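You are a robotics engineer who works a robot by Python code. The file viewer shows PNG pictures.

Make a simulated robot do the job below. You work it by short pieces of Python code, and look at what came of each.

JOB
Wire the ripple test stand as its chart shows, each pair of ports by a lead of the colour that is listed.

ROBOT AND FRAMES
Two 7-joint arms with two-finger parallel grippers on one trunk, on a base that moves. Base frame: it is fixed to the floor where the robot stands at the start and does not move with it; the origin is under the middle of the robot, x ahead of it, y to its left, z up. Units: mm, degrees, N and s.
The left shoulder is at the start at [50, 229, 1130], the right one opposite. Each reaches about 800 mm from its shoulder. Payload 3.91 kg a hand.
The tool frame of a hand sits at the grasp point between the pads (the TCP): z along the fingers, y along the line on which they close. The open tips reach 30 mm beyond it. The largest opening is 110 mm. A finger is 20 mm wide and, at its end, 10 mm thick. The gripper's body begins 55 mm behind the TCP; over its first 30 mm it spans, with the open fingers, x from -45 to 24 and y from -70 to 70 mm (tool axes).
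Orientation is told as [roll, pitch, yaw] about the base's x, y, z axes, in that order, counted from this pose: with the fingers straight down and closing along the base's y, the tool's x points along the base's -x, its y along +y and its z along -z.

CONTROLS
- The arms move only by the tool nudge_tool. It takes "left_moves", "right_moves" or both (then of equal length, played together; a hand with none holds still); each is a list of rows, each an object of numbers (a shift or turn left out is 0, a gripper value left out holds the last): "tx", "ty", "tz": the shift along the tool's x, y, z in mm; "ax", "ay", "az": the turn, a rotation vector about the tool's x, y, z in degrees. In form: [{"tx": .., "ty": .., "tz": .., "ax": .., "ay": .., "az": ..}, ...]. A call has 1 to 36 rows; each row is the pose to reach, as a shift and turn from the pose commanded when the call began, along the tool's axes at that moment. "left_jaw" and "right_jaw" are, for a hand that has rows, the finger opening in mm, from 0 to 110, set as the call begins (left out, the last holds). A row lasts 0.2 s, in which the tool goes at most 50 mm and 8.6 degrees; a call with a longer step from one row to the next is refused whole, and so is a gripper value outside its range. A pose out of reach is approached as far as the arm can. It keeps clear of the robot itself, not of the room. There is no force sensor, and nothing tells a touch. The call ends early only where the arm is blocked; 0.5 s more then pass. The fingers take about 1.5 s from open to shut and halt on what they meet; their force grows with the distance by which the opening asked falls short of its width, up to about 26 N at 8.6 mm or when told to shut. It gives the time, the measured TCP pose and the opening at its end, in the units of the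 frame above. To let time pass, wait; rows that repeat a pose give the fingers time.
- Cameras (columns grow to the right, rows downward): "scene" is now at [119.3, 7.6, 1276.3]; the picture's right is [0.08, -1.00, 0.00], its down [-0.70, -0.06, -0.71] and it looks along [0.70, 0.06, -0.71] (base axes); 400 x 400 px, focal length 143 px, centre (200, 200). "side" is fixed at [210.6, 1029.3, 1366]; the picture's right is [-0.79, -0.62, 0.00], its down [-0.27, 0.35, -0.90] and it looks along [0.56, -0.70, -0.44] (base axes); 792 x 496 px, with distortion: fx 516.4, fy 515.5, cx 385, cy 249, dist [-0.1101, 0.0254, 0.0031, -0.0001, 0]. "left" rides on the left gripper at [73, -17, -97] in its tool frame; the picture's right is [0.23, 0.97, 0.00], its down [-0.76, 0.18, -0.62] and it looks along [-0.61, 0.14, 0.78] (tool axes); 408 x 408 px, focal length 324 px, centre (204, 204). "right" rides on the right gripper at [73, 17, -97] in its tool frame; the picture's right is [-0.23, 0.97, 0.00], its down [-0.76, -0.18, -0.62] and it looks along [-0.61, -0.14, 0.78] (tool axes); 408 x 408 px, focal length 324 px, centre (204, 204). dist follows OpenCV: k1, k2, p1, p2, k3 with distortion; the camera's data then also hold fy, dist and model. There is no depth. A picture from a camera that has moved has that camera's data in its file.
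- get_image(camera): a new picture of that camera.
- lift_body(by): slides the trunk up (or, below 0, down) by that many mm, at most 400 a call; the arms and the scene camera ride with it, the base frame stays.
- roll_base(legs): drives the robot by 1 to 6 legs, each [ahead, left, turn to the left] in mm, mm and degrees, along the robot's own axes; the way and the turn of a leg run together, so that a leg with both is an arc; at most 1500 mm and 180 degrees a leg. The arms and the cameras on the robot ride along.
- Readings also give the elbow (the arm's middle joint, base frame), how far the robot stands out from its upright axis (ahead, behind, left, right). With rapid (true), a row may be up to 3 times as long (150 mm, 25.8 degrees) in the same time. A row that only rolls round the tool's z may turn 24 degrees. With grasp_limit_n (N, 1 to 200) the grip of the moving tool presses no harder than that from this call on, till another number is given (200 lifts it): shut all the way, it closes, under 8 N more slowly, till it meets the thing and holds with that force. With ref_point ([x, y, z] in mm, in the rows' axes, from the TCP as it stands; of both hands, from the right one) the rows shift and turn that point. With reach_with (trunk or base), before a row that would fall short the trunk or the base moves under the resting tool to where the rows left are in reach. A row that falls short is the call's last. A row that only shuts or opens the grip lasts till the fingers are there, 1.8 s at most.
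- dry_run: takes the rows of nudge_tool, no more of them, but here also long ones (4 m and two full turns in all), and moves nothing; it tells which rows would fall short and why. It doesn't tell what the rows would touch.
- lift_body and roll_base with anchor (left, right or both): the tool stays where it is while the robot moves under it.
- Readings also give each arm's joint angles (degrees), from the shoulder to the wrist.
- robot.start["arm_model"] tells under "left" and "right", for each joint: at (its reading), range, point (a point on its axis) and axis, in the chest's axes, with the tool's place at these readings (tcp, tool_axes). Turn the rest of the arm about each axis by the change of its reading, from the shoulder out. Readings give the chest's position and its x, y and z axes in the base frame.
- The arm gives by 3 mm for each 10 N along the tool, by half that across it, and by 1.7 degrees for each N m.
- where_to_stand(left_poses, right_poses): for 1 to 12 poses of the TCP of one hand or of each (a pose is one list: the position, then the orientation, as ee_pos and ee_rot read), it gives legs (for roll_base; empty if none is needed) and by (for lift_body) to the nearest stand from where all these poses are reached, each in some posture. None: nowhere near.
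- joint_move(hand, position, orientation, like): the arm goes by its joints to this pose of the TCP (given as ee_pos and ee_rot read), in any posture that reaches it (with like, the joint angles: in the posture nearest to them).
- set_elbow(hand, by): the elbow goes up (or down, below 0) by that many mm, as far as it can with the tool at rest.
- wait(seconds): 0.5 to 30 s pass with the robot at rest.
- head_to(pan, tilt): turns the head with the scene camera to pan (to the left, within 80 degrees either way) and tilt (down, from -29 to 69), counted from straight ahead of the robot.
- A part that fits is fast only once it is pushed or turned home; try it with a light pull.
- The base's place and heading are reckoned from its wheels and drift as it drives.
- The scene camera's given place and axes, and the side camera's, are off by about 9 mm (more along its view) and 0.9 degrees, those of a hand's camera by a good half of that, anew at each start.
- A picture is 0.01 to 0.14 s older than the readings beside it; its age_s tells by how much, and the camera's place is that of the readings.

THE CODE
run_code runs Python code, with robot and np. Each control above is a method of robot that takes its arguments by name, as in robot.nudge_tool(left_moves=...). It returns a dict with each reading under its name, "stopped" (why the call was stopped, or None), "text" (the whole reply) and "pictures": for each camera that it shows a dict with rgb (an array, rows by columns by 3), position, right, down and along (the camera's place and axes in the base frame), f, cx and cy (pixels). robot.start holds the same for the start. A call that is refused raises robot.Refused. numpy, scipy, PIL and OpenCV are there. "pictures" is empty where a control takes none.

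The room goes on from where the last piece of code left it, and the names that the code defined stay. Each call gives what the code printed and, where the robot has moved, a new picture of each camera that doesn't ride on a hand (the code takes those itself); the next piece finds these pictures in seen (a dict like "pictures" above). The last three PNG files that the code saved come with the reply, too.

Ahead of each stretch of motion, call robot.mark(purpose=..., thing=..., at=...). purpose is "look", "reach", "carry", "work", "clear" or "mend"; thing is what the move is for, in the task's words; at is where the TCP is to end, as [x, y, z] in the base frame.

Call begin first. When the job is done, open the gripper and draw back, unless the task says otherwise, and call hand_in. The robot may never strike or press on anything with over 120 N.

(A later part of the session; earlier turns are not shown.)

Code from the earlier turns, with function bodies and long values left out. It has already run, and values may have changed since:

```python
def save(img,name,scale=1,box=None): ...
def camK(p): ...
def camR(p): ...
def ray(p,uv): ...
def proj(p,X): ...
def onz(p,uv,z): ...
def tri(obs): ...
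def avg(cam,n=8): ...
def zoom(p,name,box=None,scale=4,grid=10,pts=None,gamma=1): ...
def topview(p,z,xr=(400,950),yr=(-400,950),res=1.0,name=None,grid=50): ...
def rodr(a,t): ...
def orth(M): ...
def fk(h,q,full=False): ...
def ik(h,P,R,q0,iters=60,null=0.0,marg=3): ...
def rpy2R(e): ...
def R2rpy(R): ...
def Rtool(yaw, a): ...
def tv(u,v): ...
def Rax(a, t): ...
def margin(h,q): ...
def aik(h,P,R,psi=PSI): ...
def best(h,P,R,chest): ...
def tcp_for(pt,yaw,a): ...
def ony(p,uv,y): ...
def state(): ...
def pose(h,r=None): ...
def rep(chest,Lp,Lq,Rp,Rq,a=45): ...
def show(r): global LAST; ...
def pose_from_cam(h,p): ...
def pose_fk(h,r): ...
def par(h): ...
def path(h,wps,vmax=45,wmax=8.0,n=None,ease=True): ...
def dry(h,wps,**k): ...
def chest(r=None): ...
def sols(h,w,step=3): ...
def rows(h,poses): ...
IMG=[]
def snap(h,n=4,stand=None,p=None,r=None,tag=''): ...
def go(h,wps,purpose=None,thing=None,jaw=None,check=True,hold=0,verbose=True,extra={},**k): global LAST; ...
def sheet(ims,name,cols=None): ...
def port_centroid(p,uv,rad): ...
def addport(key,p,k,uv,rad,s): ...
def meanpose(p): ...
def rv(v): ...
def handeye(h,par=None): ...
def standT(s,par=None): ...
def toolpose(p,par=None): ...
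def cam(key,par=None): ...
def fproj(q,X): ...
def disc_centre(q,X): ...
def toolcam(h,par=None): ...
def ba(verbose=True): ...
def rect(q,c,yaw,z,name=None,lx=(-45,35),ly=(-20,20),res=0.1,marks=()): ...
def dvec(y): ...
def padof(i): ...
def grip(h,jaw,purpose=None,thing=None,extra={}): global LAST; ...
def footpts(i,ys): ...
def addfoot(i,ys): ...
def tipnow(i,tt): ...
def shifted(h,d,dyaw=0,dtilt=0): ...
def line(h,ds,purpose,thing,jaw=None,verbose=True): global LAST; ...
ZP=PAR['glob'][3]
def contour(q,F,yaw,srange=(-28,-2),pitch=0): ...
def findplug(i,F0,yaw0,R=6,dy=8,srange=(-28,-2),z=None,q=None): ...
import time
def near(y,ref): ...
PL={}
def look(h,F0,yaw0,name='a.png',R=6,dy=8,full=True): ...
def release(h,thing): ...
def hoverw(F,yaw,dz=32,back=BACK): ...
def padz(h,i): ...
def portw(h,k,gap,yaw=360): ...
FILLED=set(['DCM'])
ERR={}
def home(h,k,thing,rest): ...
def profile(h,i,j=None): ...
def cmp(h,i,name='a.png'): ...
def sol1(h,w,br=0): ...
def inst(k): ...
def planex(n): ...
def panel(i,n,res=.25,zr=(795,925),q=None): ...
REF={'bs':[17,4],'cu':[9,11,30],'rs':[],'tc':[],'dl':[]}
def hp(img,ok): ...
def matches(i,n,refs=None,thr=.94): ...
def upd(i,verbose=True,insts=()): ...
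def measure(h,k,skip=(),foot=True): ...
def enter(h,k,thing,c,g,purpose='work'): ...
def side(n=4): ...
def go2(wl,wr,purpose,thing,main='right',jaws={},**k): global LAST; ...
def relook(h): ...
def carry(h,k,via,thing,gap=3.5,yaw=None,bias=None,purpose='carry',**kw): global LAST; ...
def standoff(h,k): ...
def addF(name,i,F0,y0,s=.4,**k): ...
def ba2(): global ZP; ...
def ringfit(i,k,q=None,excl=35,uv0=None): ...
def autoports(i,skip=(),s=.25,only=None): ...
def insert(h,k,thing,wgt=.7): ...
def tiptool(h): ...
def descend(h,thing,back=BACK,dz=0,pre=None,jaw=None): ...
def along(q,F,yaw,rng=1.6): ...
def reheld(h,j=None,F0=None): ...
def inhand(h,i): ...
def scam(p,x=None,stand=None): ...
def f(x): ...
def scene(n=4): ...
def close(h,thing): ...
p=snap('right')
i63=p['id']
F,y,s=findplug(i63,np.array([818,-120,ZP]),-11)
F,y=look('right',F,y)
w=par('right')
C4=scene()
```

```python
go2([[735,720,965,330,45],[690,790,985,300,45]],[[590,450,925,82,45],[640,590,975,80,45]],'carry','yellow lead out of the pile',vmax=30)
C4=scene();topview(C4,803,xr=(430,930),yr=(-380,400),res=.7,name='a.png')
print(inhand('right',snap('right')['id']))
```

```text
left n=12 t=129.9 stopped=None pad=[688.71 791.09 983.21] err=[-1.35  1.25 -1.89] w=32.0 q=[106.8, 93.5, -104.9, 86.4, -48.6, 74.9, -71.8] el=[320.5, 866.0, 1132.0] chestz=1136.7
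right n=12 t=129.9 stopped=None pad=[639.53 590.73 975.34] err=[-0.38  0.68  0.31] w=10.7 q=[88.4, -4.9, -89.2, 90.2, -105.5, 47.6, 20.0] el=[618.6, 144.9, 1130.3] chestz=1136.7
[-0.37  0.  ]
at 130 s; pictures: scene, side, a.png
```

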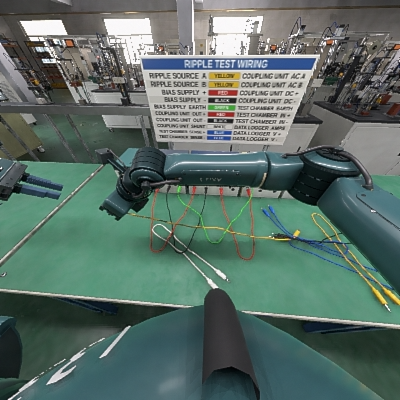

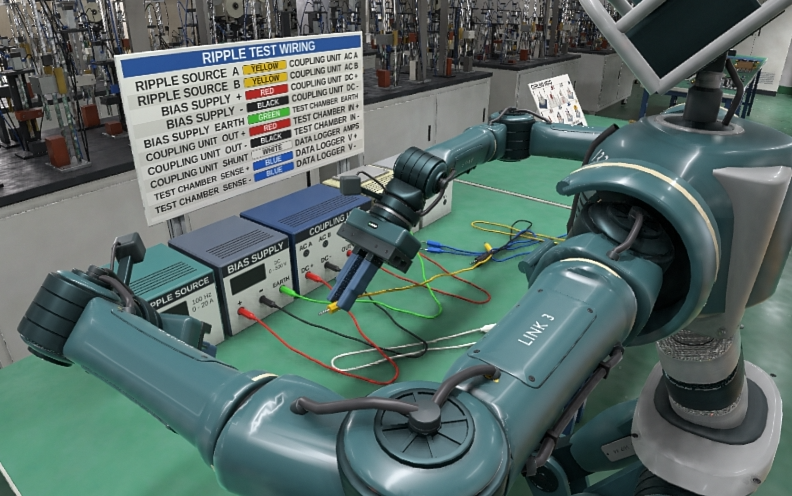

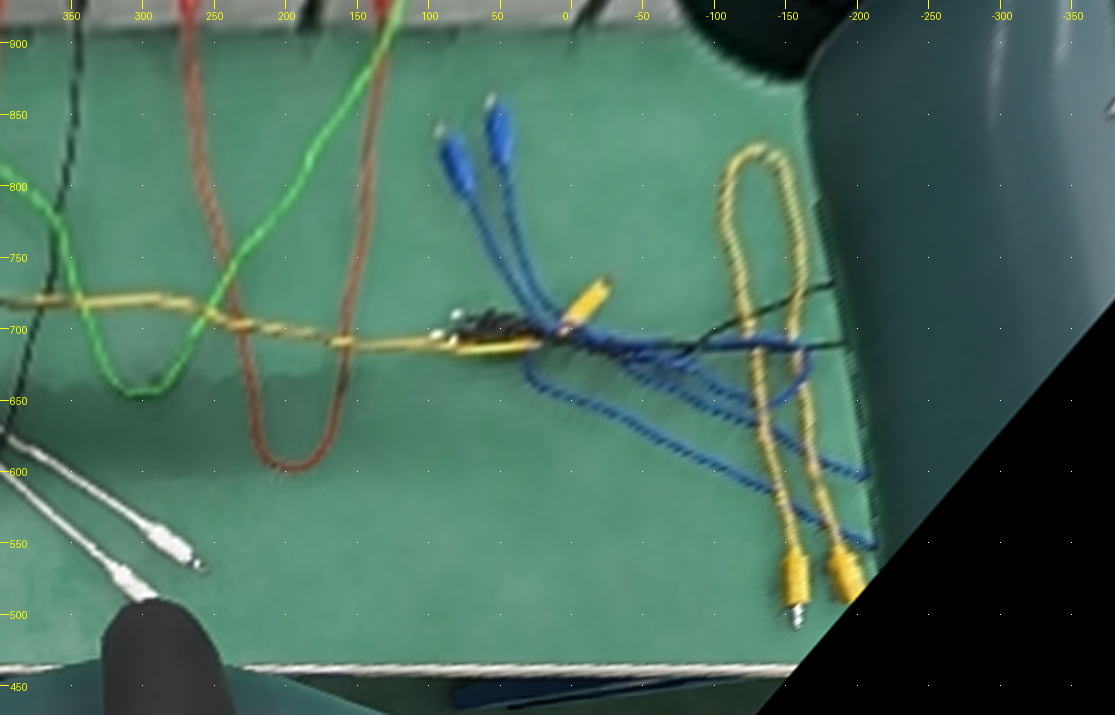

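```python
S6=side(12);C4=scene(12)
zoom(S6,'a.png',(420,210,540,290),11,grid=10,gamma=.8)
zoom(C4,'b.png',(250,200,340,270),14,grid=10,gamma=.8)
```

```text
at 130 s; pictures: a.png, b.png
```

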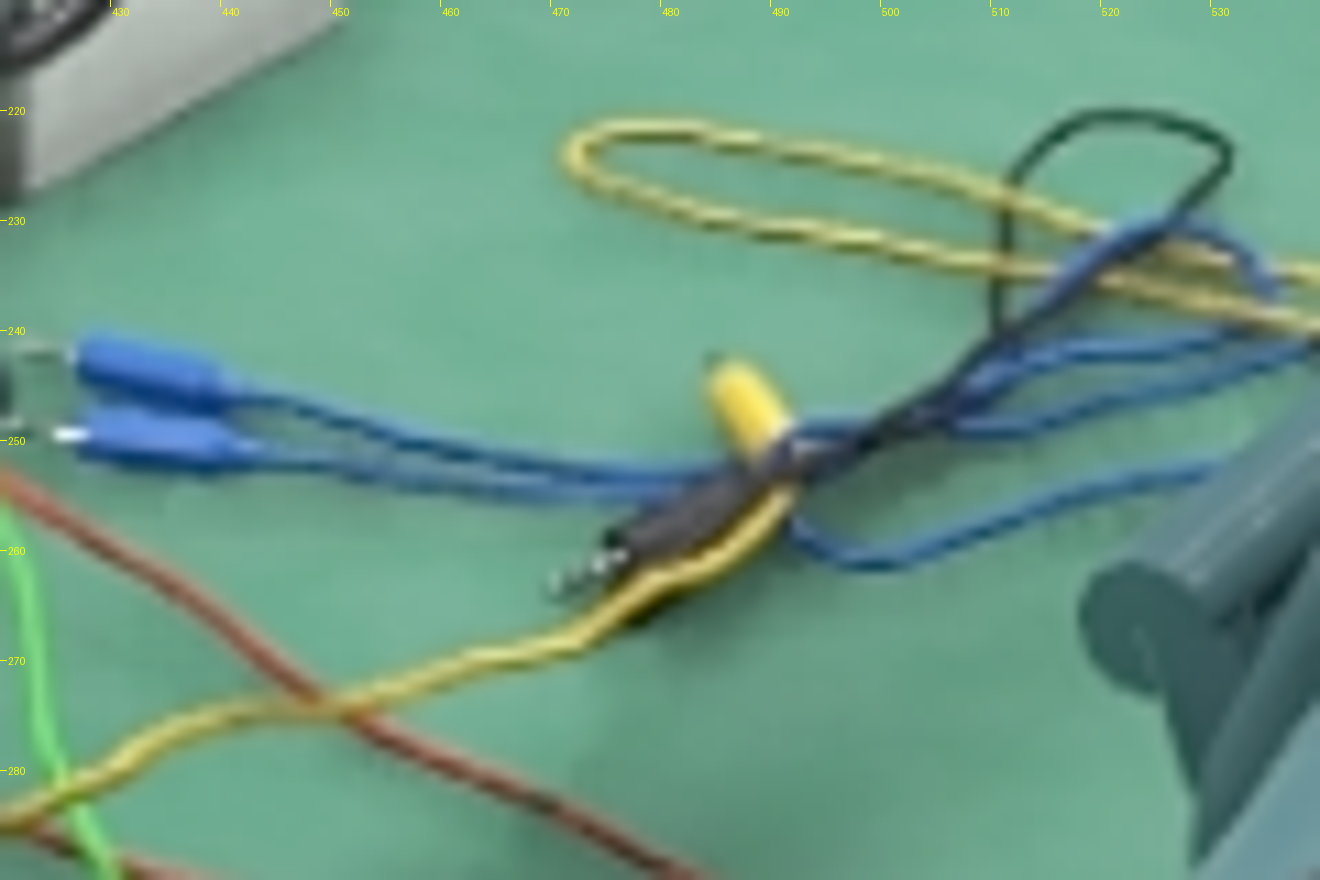

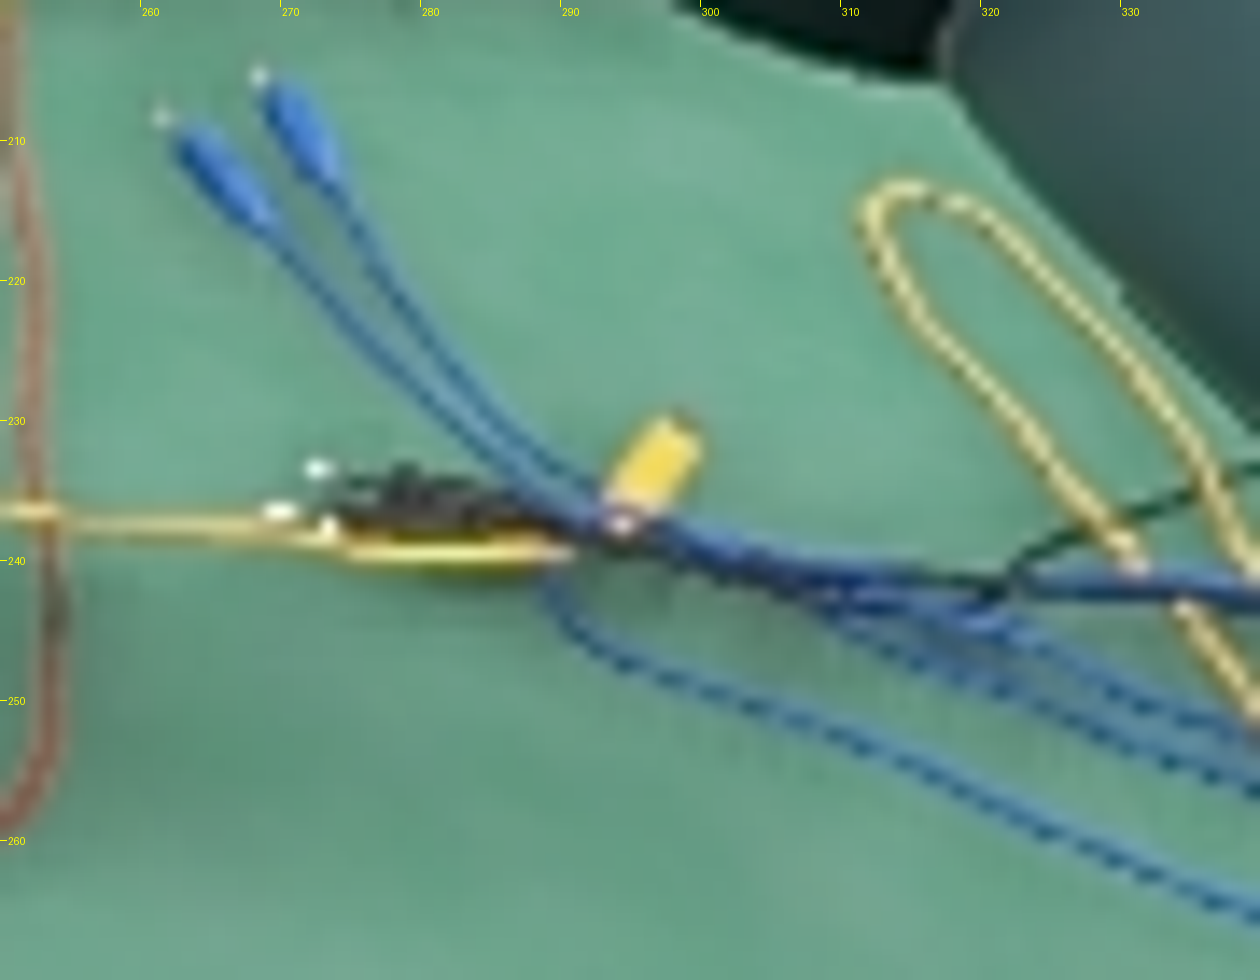

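```python
Hk=np.array([695,15,810.])
def sph(el,r,tilt,yaw=85):
    v=np.array([-.09,1,0]);v/=np.linalg.norm(v);return [*(Hk+r*(np.cos(np.radians(el))*v+[0,0,np.sin(np.radians(el))])),yaw,tilt]
wps=[sph(30,596,60,82),sph(46,598,80),sph(62,618,100)]
print(np.round(wps));go('right',wps,'mend','yellow lead caught in the pile',vmax=40)
S6=side(8);C4=scene(8)
sheet([zoom(S6,None,(420,190,540,290),7,grid=10,gamma=.8),zoom(C4,None,(245,185,345,270),8,grid=10,gamma=.8)],'a.png')
```

```text
[[ 649.  529. 1108.   82.   60.]
 [ 658.  429. 1240.   85.   80.]
 [ 669.  304. 1356.   85.  100.]]
right n=14 t=133.1 stopped=None pad=[ 669.41  303.91 1357.34] err=[ 0.42 -0.05  1.73] rot=[-0.09  0.11  0.01] w=10.7 q=[77.5, 38.2, -34.3, 109.0, -58.1, 40.9, -16.6] el=[557.9, -84.4, 1100.4] chestz=1138.1
at 133 s; pictures: scene, side, a.png
```

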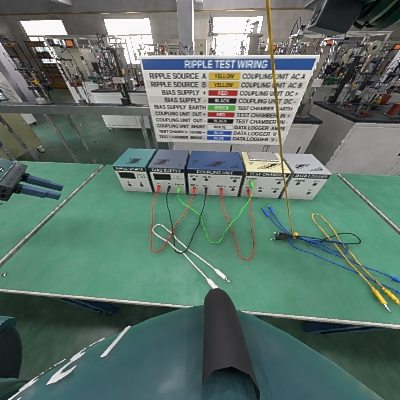

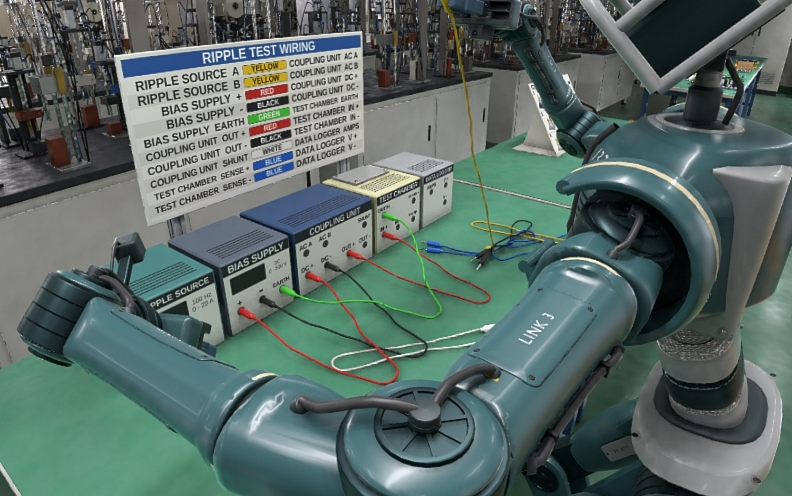

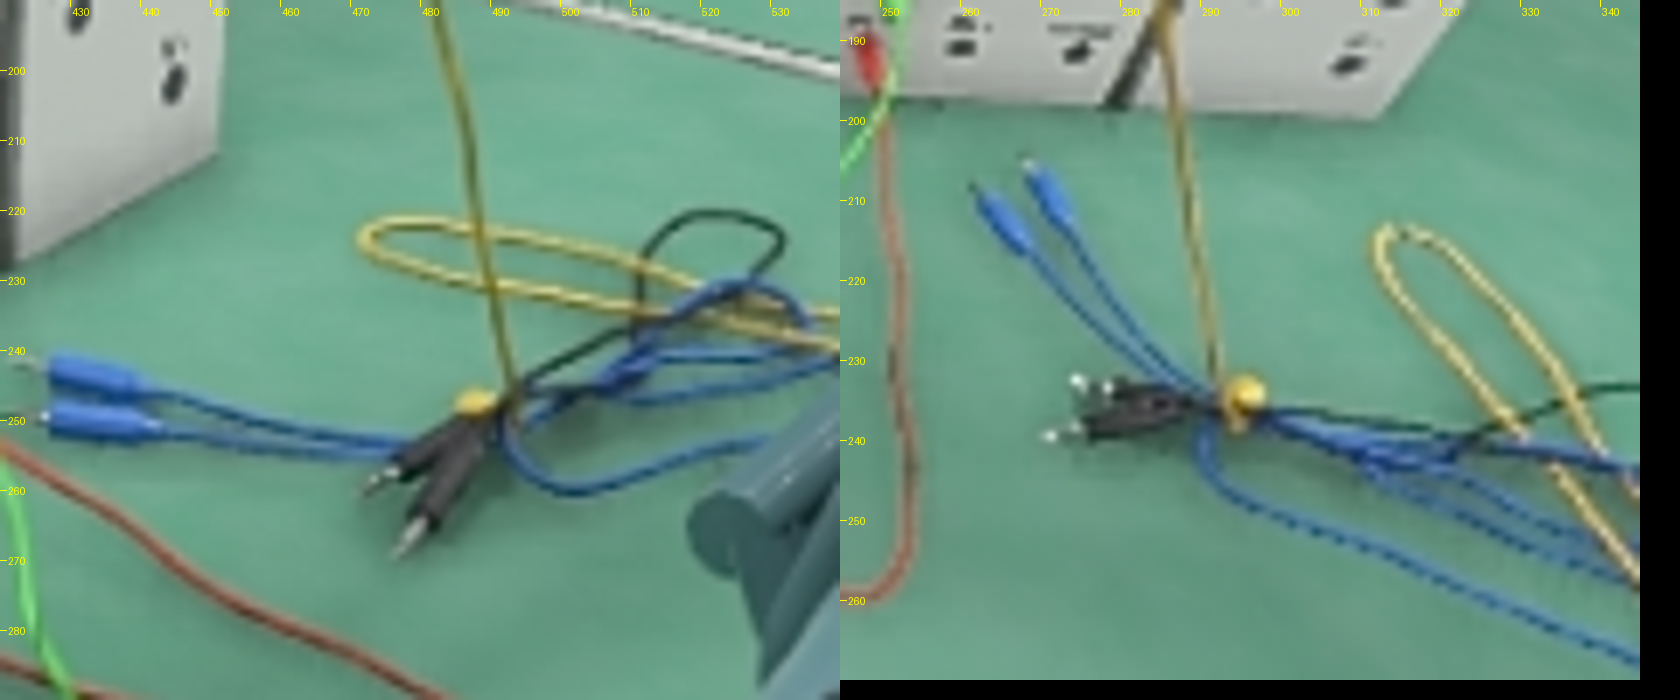

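```python
go('right',[sph(64,663,100)],'mend','yellow lead caught in the pile',vmax=16)
S6=side(8);C4=scene(8)
sheet([zoom(S6,None,(420,190,540,290),7,grid=10,gamma=.8),zoom(C4,None,(245,185,345,270),8,grid=10,gamma=.8)],'a.png')
```

```text
right n=5 t=134.7 stopped=None pad=[ 668.25  304.5  1405.89] err=[-0.73  0.04  0.09] rot=[-0.19  0.17 -0.09] w=10.7 q=[86.2, 35.6, -35.2, 102.7, -58.0, 43.6, -12.6] el=[570.4, -71.9, 1134.7] chestz=1138.1
at 135 s; pictures: scene, side, a.png
```

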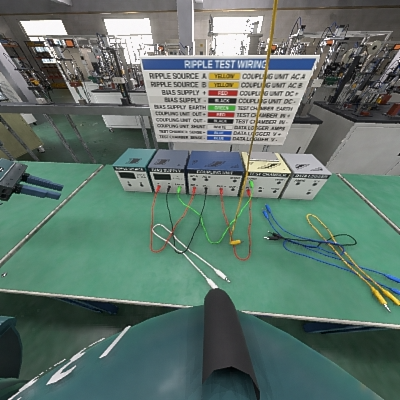

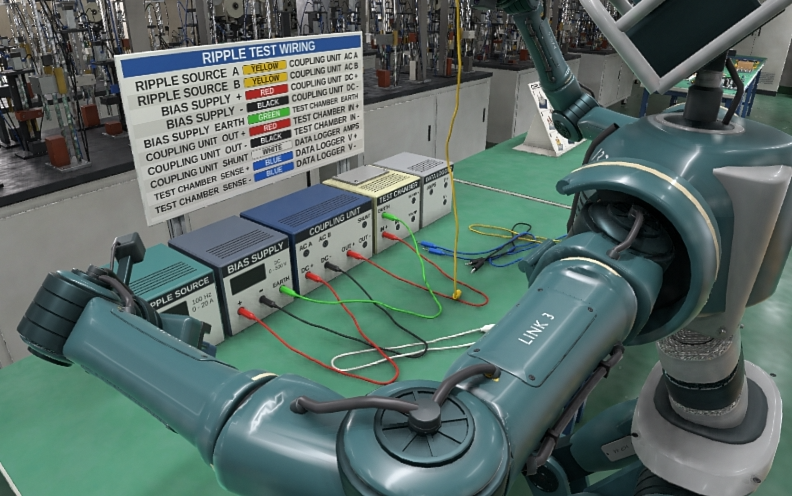

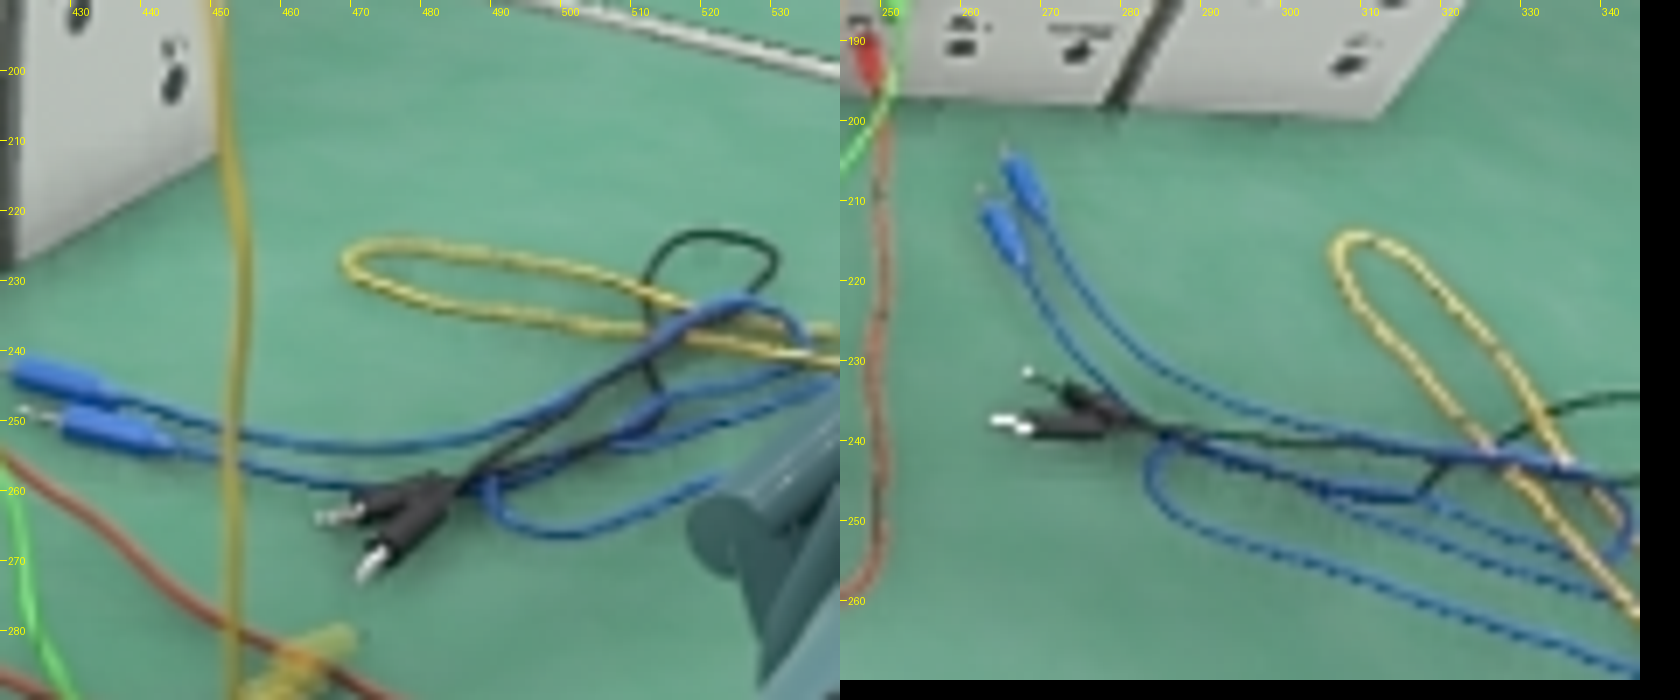

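```python
for k in range(3):
    S6=side(1);C4=scene(1);time.sleep(.5)
S6=side(4);C4=scene(4)
sheet([zoom(S6,None,(420,240,510,330),8,grid=10,gamma=.8),zoom(C4,None,(205,205,275,275),10,grid=10,gamma=.8)],'a.png')
print(inhand('right',snap('right')['id']));cmp('right',len(IMG)-1,'b.png')
```

```text
[-0.2  0. ]
at 136 s; pictures: a.png, b.png
```

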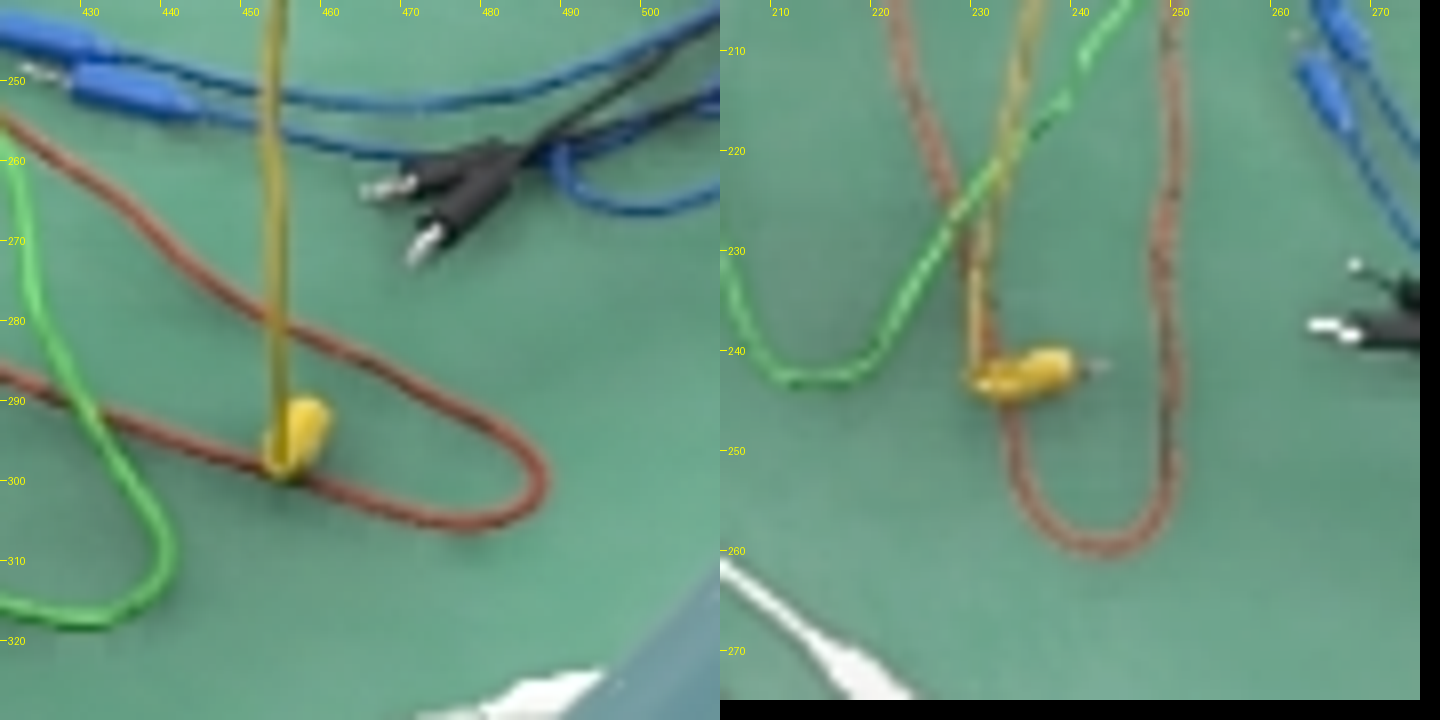

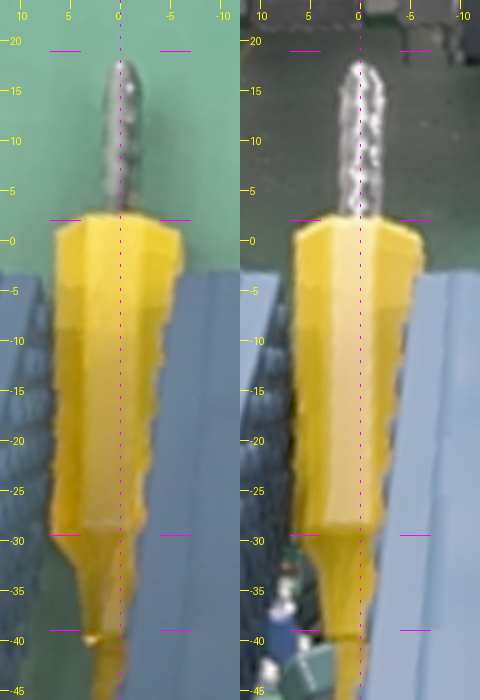

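```python
w=par('right')
go('right',[[665,297,1468,85,100],[608,200,1475,85,100],[556,112,1465,85,100],[553,106,1400,85,100]],'carry','yellow lead, free end to the clear strip',vmax=28)
time.sleep(1)
S6=side(2);C4=scene(2);topview(C4,803,xr=(430,930),yr=(-300,400),res=.9,name='a.png')
```

```text
right n=14 t=139.6 stopped=None pad=[ 551.16  105.41 1399.94] err=[-1.88 -0.59 -0.01] rot=[-0.09  0.09 -0.09] w=10.7 q=[62.3, 62.3, 3.0, 110.6, -31.2, 62.5, -14.6] el=[448.7, -178.2, 1086.9] chestz=1138.1
at 140 s; pictures: scene, side, a.png
```

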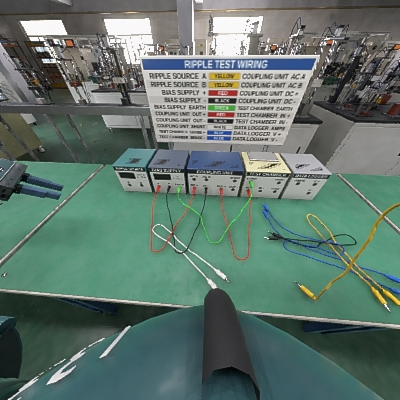

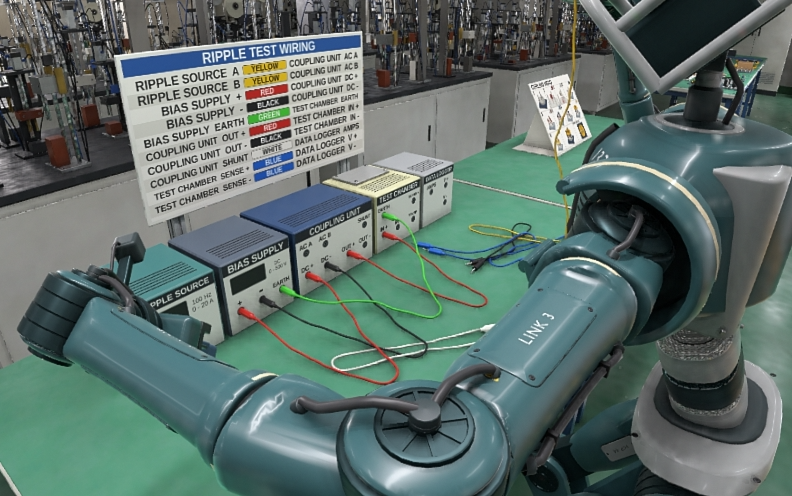

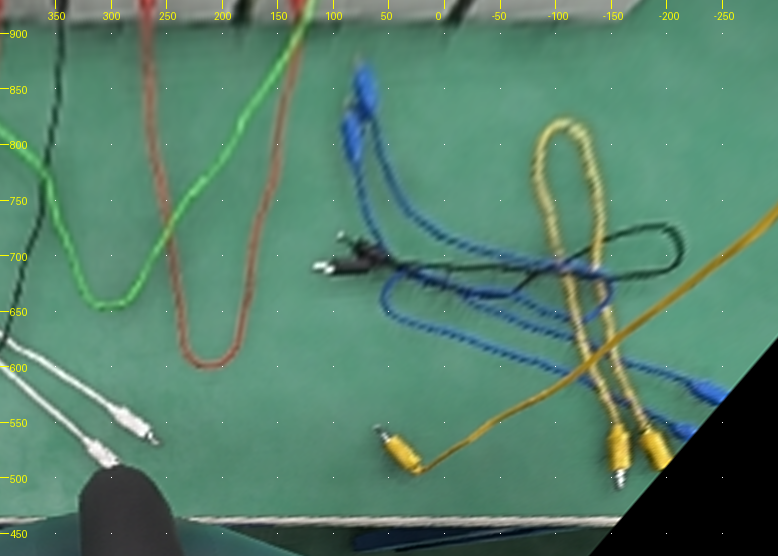

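```python
go('right',[[595,300,1352,85,95],[650,490,1285,82,85]],'carry','yellow lead, free end to the clear strip',vmax=36)
time.sleep(.6)
C4=scene(2);topview(C4,803,xr=(430,930),yr=(-300,400),res=.9,name='a.png')
```

```text
right n=13 t=143.5 stopped=None pad=[ 650.13  489.35 1283.57] err=[-0.04 -0.63 -1.43] rot=[-0.03 -0.22 -0.29] w=10.7 q=[96.6, 20.2, -64.5, 107.2, -93.4, 30.6, 16.9] el=[604.4, 6.3, 1178.7] chestz=1138.1
at 144 s; pictures: scene, side, a.png
```

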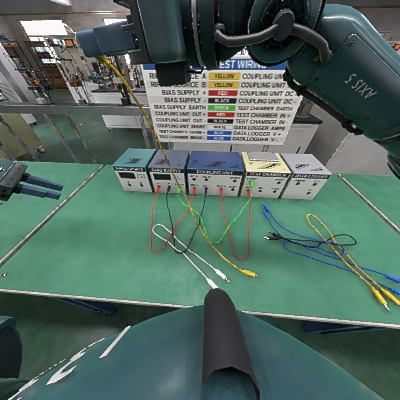

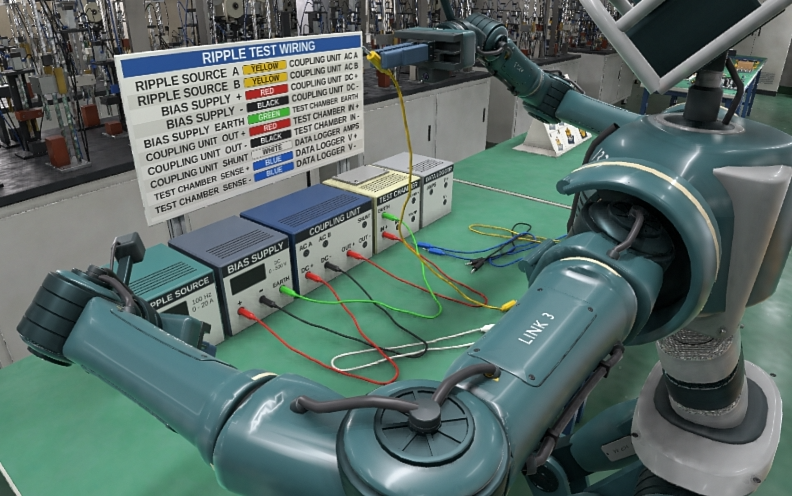

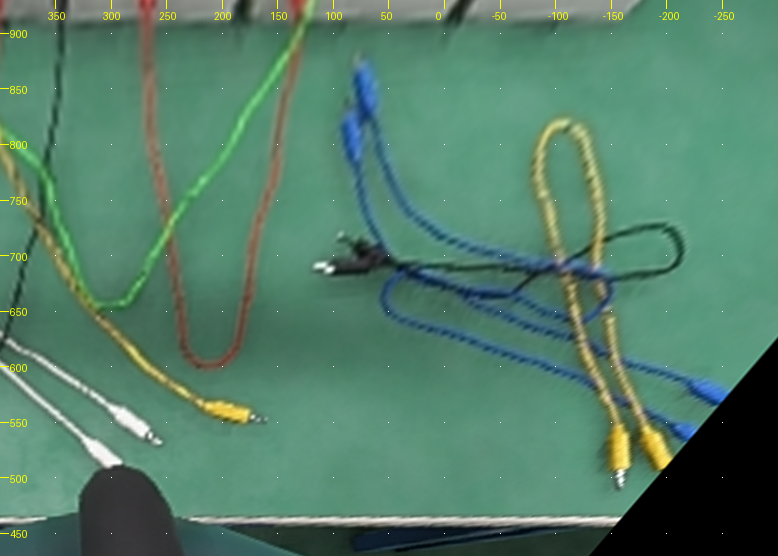

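```python
carry('right','ACA',[[730,535,1110,58,62],[805,450,950,18,46]],'yellow lead to COUPLING UNIT AC A',gap=4.5)
```

```text
right n=19 t=147.7 stopped=None w=10.6 q=[82.4, -0.9, -96.2, 72.3, -140.6, 72.8, 84.0] el=[618.2, 119.8, 1096.9]
img 70 ACA[-1.17 -2.13] ACB[-1.17 -2.33]
foot 70 [1.57 1.55 1.5 ]
upd 70 [-0.91 -0.34 -0.33 -0.03  0.01 -0.01] sd [0.11 0.11 0.16] n 43 rms 0.17
port-tip [5.05 0.56 0.47] dev [-0.55 -0.06 -0.47] axis yaw,pitch [ 0.1 -0.1] chestz 1139.1
in-hand shift [-0.41  0.  ]
at 148 s; pictures: scene, side, a.png
```

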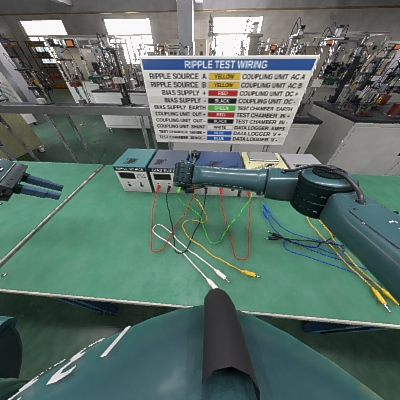

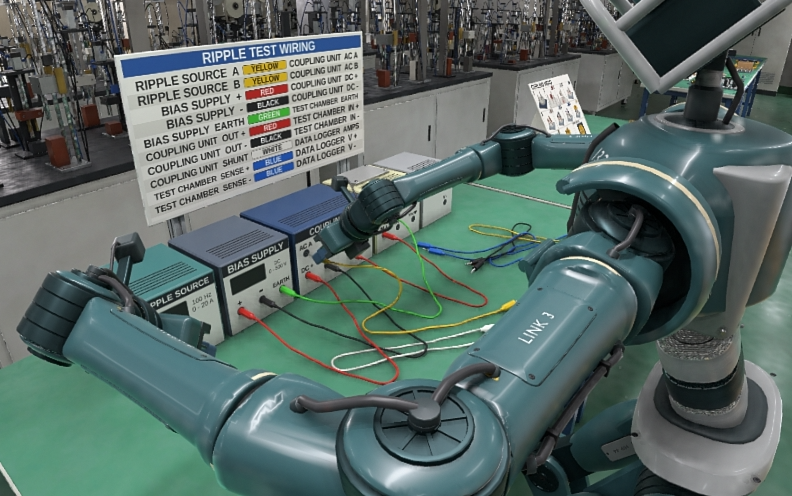

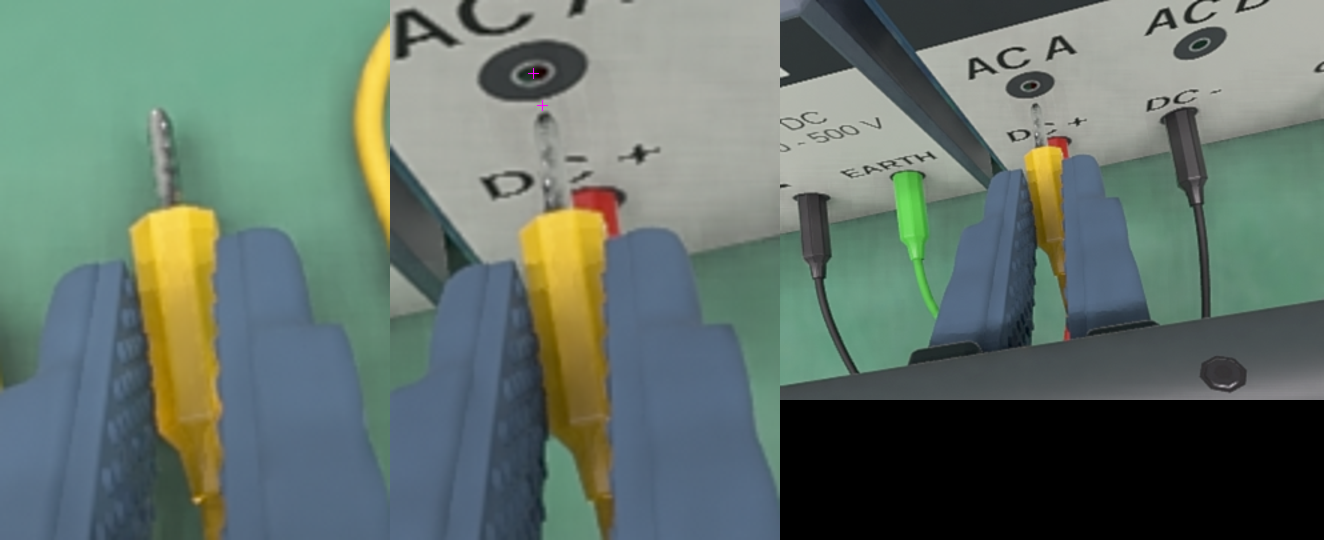

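```python
ERR['right'][0]+=.35
insert('right','ACA','yellow lead into COUPLING UNIT AC A')
C4=scene(4);topview(C4,803,xr=(430,930),yr=(-300,600),res=.8,name='a.png')
```

```text
correction [0.39 0.33]
right line t=148.8 stopped=None pad=[879.25 400.33 894.69] err=[-2.18 -0.08  0.38] rot=[-0.07  0.1   0.23] w=10.6
img 71 ACB[-0.34 -0.12]
foot 71 [0.22 0.15 0.07]
upd 71 [-0.03 -0.15 -0.09 -0.02 -0.   -0.01] sd [0.1  0.11 0.15] n 41 rms 0.17
port-tip [-4.75  0.36 -0.4 ] dev [-2.16 -0.25  0.07] axis yaw,pitch [ 0.28 -0.14] chestz 1139.1
in-hand shift [-0.7  0. ]
right line t=150.5 stopped=None pad=[894.68 399.56 893.66] err=[ 1.32 -0.78 -0.72] rot=[-0.14 -0.2   0.06] w=10.6
img 72 ACB[-0.99 -0.04]
foot 72 [0.47 0.37 0.21]
upd 72 [-0.3  -0.19  0.54 -0.03  0.   -0.02] sd [0.09 0.1  0.14] n 34 rms 0.24
port-tip [-19.3    0.02  -0.23] dev [ 0.6   0.09 -0.1 ] axis yaw,pitch [0.14 0.18] chestz 1139.1
in-hand shift [0.05 0.  ] depth 19.36
at 151 s; pictures: scene, side, b.png, a.png
```

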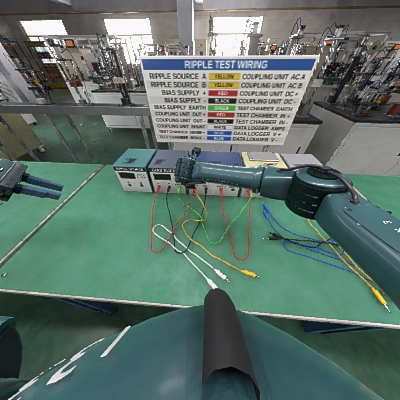

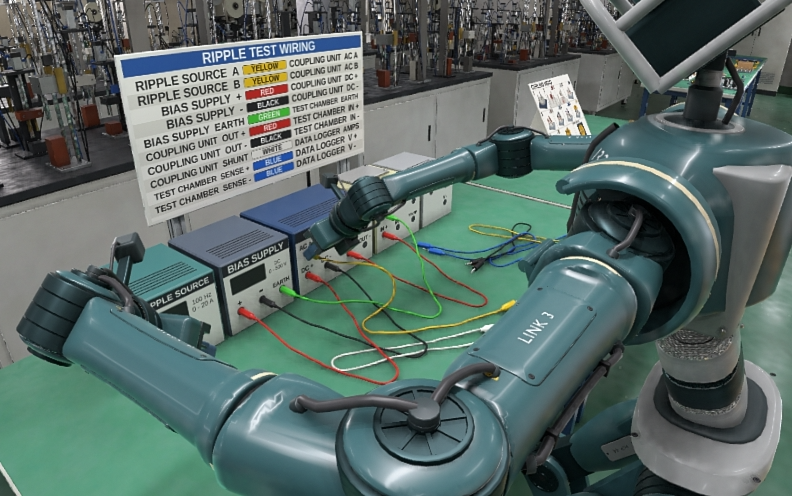

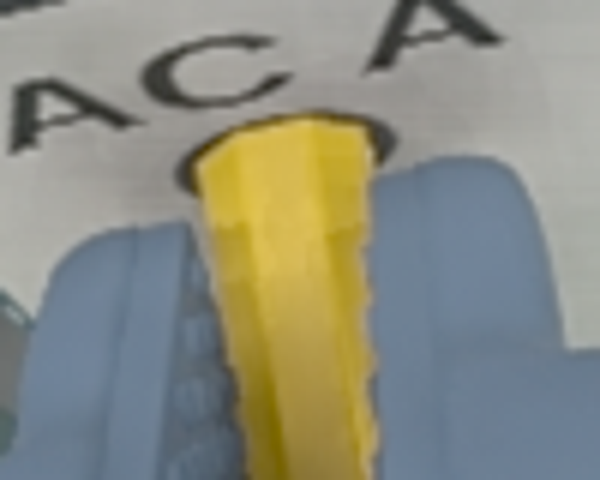

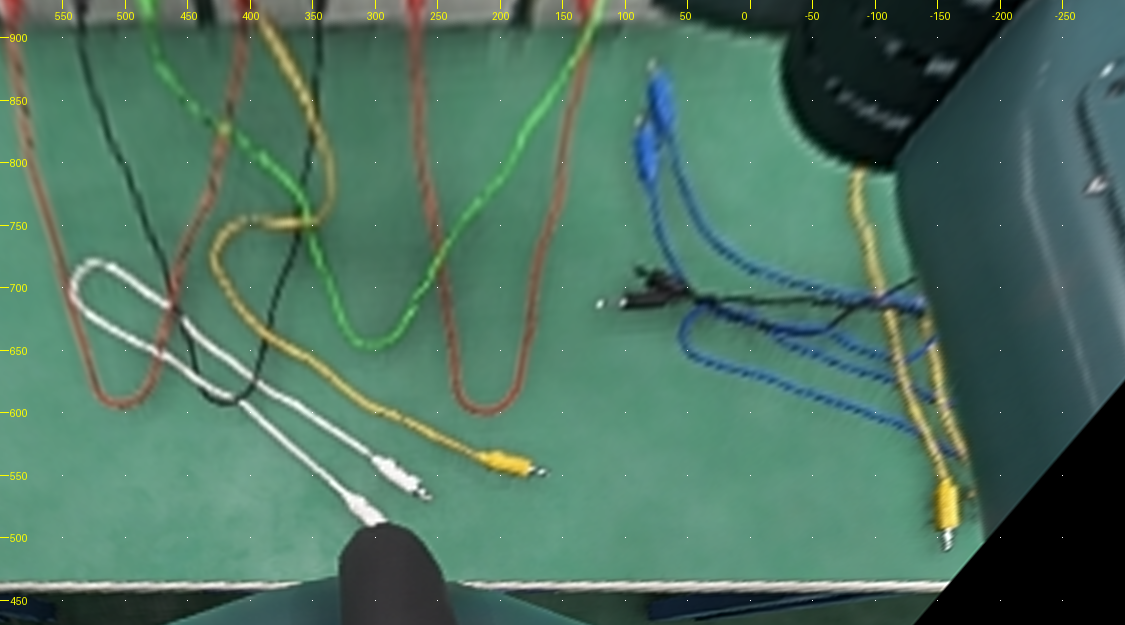

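```python
release('right','yellow lead');w=par('right');F0=np.array([556,179,ZP])
go2([[650,640,975,290,45],[590,380,930,268,45],hoverw(F0,258)],[[w[0]-25,w[1]-3,w[2]+32,0,45],[825,250,950,3,45],[815,70,905,8,45]],'reach','yellow lead',main='left',jaws={'left':30,'right':40})
F,y=look('left',F0,258)
p=snap('right');i73=p['id'];zoom(p,'b.png',(0,0,408,290),2,grid=0,gamma=.8)
```

```text
grip right t 151.3 w 31.8 err [-0.28 -0.58 -0.42] None
left n=16 t=155.1 stopped=None pad=[559.21 196.82 838.41] err=[-0.97 -1.74  1.21] w=30.0 q=[90.3, 14.1, -117.8, 112.0, -98.7, 19.3, -2.8] el=[618.4, 612.9, 1129.7] chestz=1137.4
right n=16 t=155.1 stopped=None pad=[813.56  69.57 904.11] err=[-1.45 -0.38 -0.89] w=40.1 q=[85.1, 62.8, -98.4, 114.2, -136.8, 50.9, 61.7] el=[467.7, -170.3, 1119.6] chestz=1137.4
plug img 73 F [557.26 177.81 805.2 ] yaw 256.9 score 86 moved [ 1.26 -1.19]
at 155 s; pictures: scene, side, a.png, b.png
```

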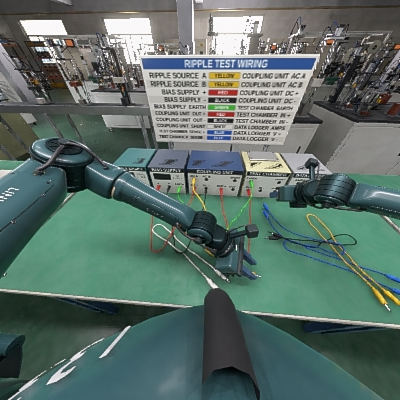

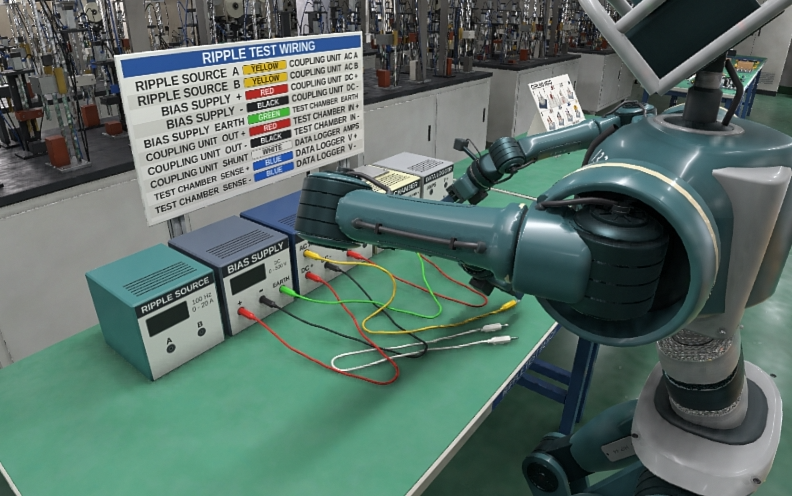

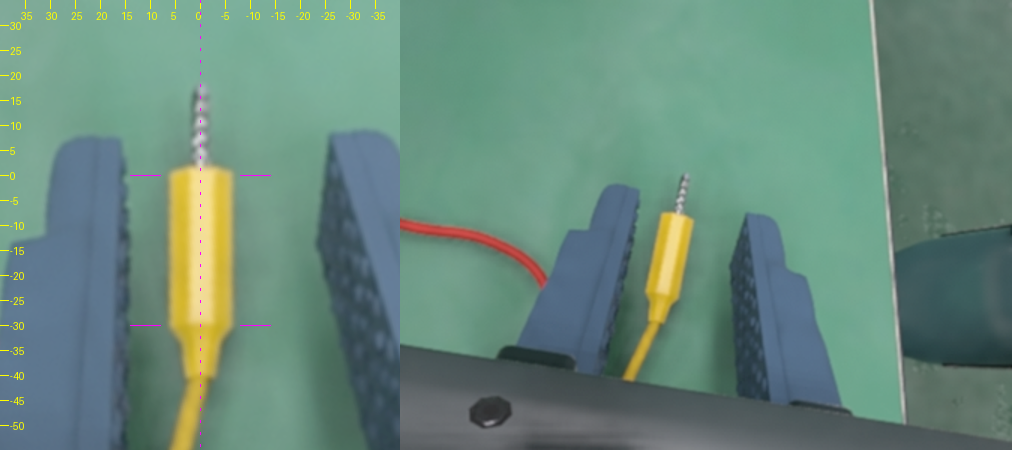

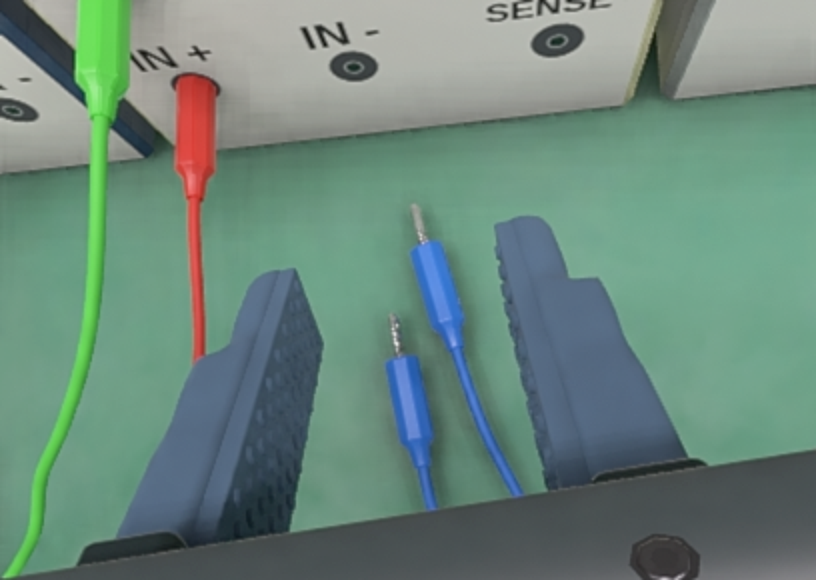

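```python
descend('left','yellow lead');close('left','yellow lead')
w=par('left')
carry('left','RA',[[w[0]+8,w[1]+14,875,w[3]+8,45],[640,450,990,298,45],[765,690,905,345,45]],'yellow lead to RIPPLE SOURCE A',gap=5)
```

```text
down img 75 plug rel pad [20.37 -0.19  0.81] dyaw 0.0 score 90 shift [0.25 1.25 0.  ]
grip left t 157.0 w 11.1 err [-1.26  0.01 -1.09] None
held img 76 [20.08 -0.15  0.64]
left n=25 t=162.4 stopped=None w=11.1 q=[91.4, 63.1, -118.1, 90.5, -132.4, 28.1, 59.4] el=[471.3, 824.3, 1138.1]
img 77 RA[-0.84 -1.1 ] RB[-1.27 -1.03]
foot 77 [1.04 0.67 0.72 0.87]
upd 77 [-0.67 -0.45  0.47 -0.01  0.01 -0.01] sd [0.22 0.15 0.38] n 0 rms 0.29
port-tip [ 6.21 -0.46  0.49] dev [-1.21  1.46 -0.89] axis yaw,pitch [-0.37 -0.14] chestz 1142.0
in-hand shift [0.08 0.  ]
at 162 s; pictures: scene, side, a.png
```

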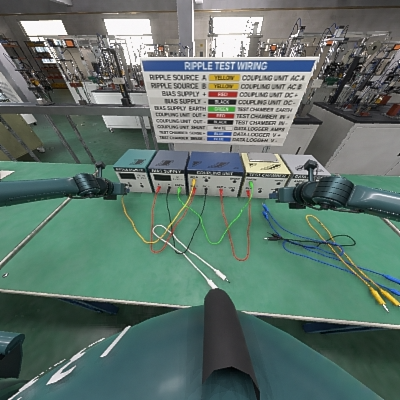

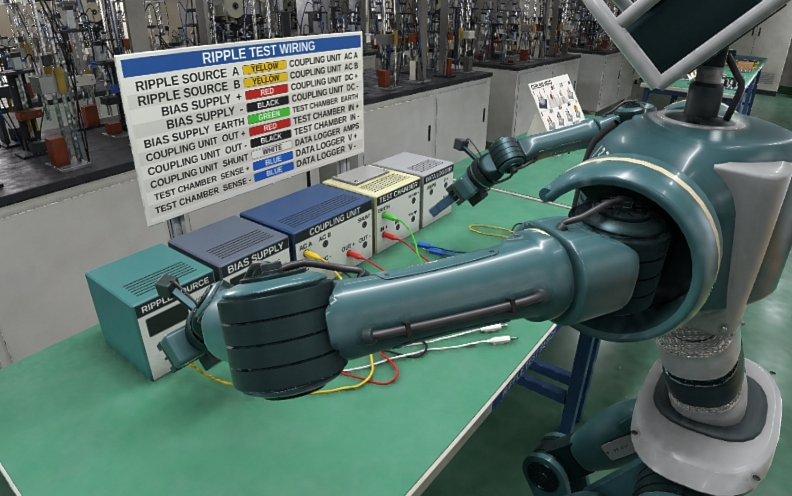

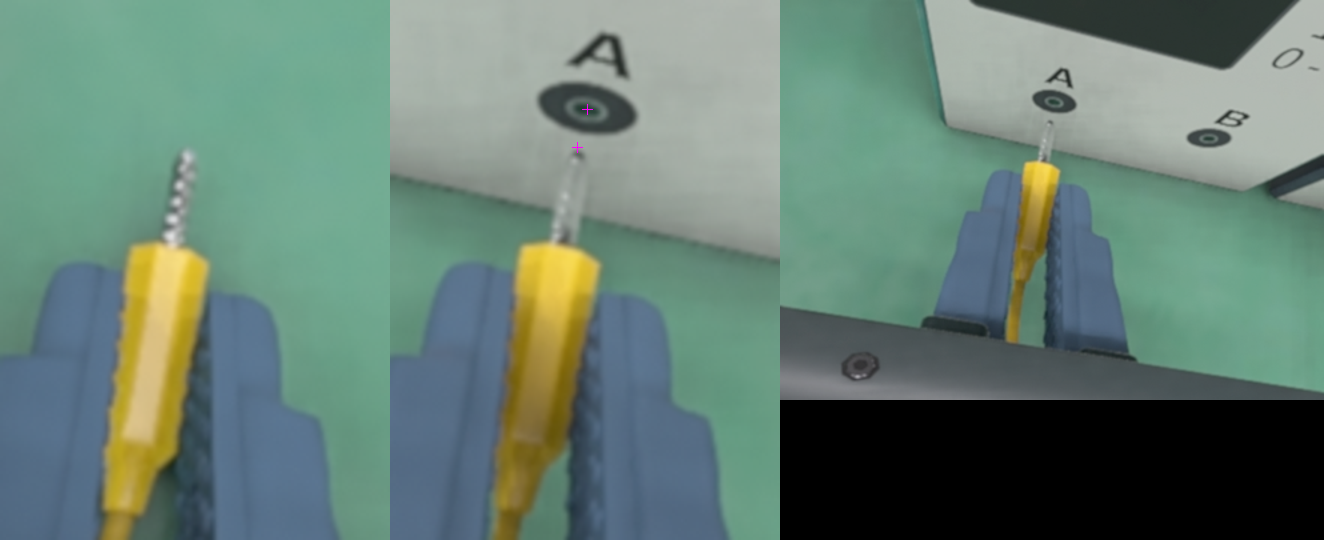

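```python
REF['rs']=[77]
insert('left','RA','yellow lead into RIPPLE SOURCE A')
q=cam(74);F1,y1,s=findplug(74,np.array([860,72,ZP]),10,R=8);print(F1,y1,s);F2,y2,s=findplug(74,np.array([815,85,ZP]),5,R=8);print(F2,y2,s)
rect(q,F1,y1,ZP,'a.png',lx=(-110,30),ly=(-35,45),res=.2,marks=(0,-21))
```

```text
correction [-0.32  0.34]
left line t=163.6 stopped=None pad=[878.95 715.98 842.29] err=[-2.25  1.64 -2.04] rot=[-0.21  0.1   0.29] w=11.1
img 78 RB[-2.3  -0.51]
foot 78 [0.86 0.11 0.15 0.23]
upd 78 [-0.22 -0.91  0.41 -0.02  0.01 -0.02] sd [0.14 0.12 0.23] n 16 rms 0.28
port-tip [-5.03 -0.1   0.33] dev [-2.19  1.42 -1.07] axis yaw,pitch [ 0.28 -0.3 ] chestz 1141.9
in-hand shift [-0.2  0. ]
left line t=165.1 stopped=None pad=[893.55 715.41 842.69] err=[ 0.55  1.04 -1.64] rot=[-0.14  0.1   0.26] w=11.1
img 79 RB[-0.01  0.28]
foot 79 [ 0.09 -0.06 -0.11 -0.15]
upd 79 [ 0.03  0.25  0.26 -0.01  0.   -0.03] sd [0.12 0.11 0.23] n 16 rms 0.21
port-tip [-19.46  -0.25   0.5 ] dev [ 0.44  1.57 -1.25] axis yaw,pitch [ 0.24 -0.28] chestz 1142.6
in-hand shift [0.42 0.  ] depth 19.87
[864.76  78.67 805.2 ] 14.403111853885783 61.584746679797426
[822.94  88.86 805.2 ] 9.988560080329982 59.663167464853714
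at 165 s; pictures: scene, side, b.png, a.png
```

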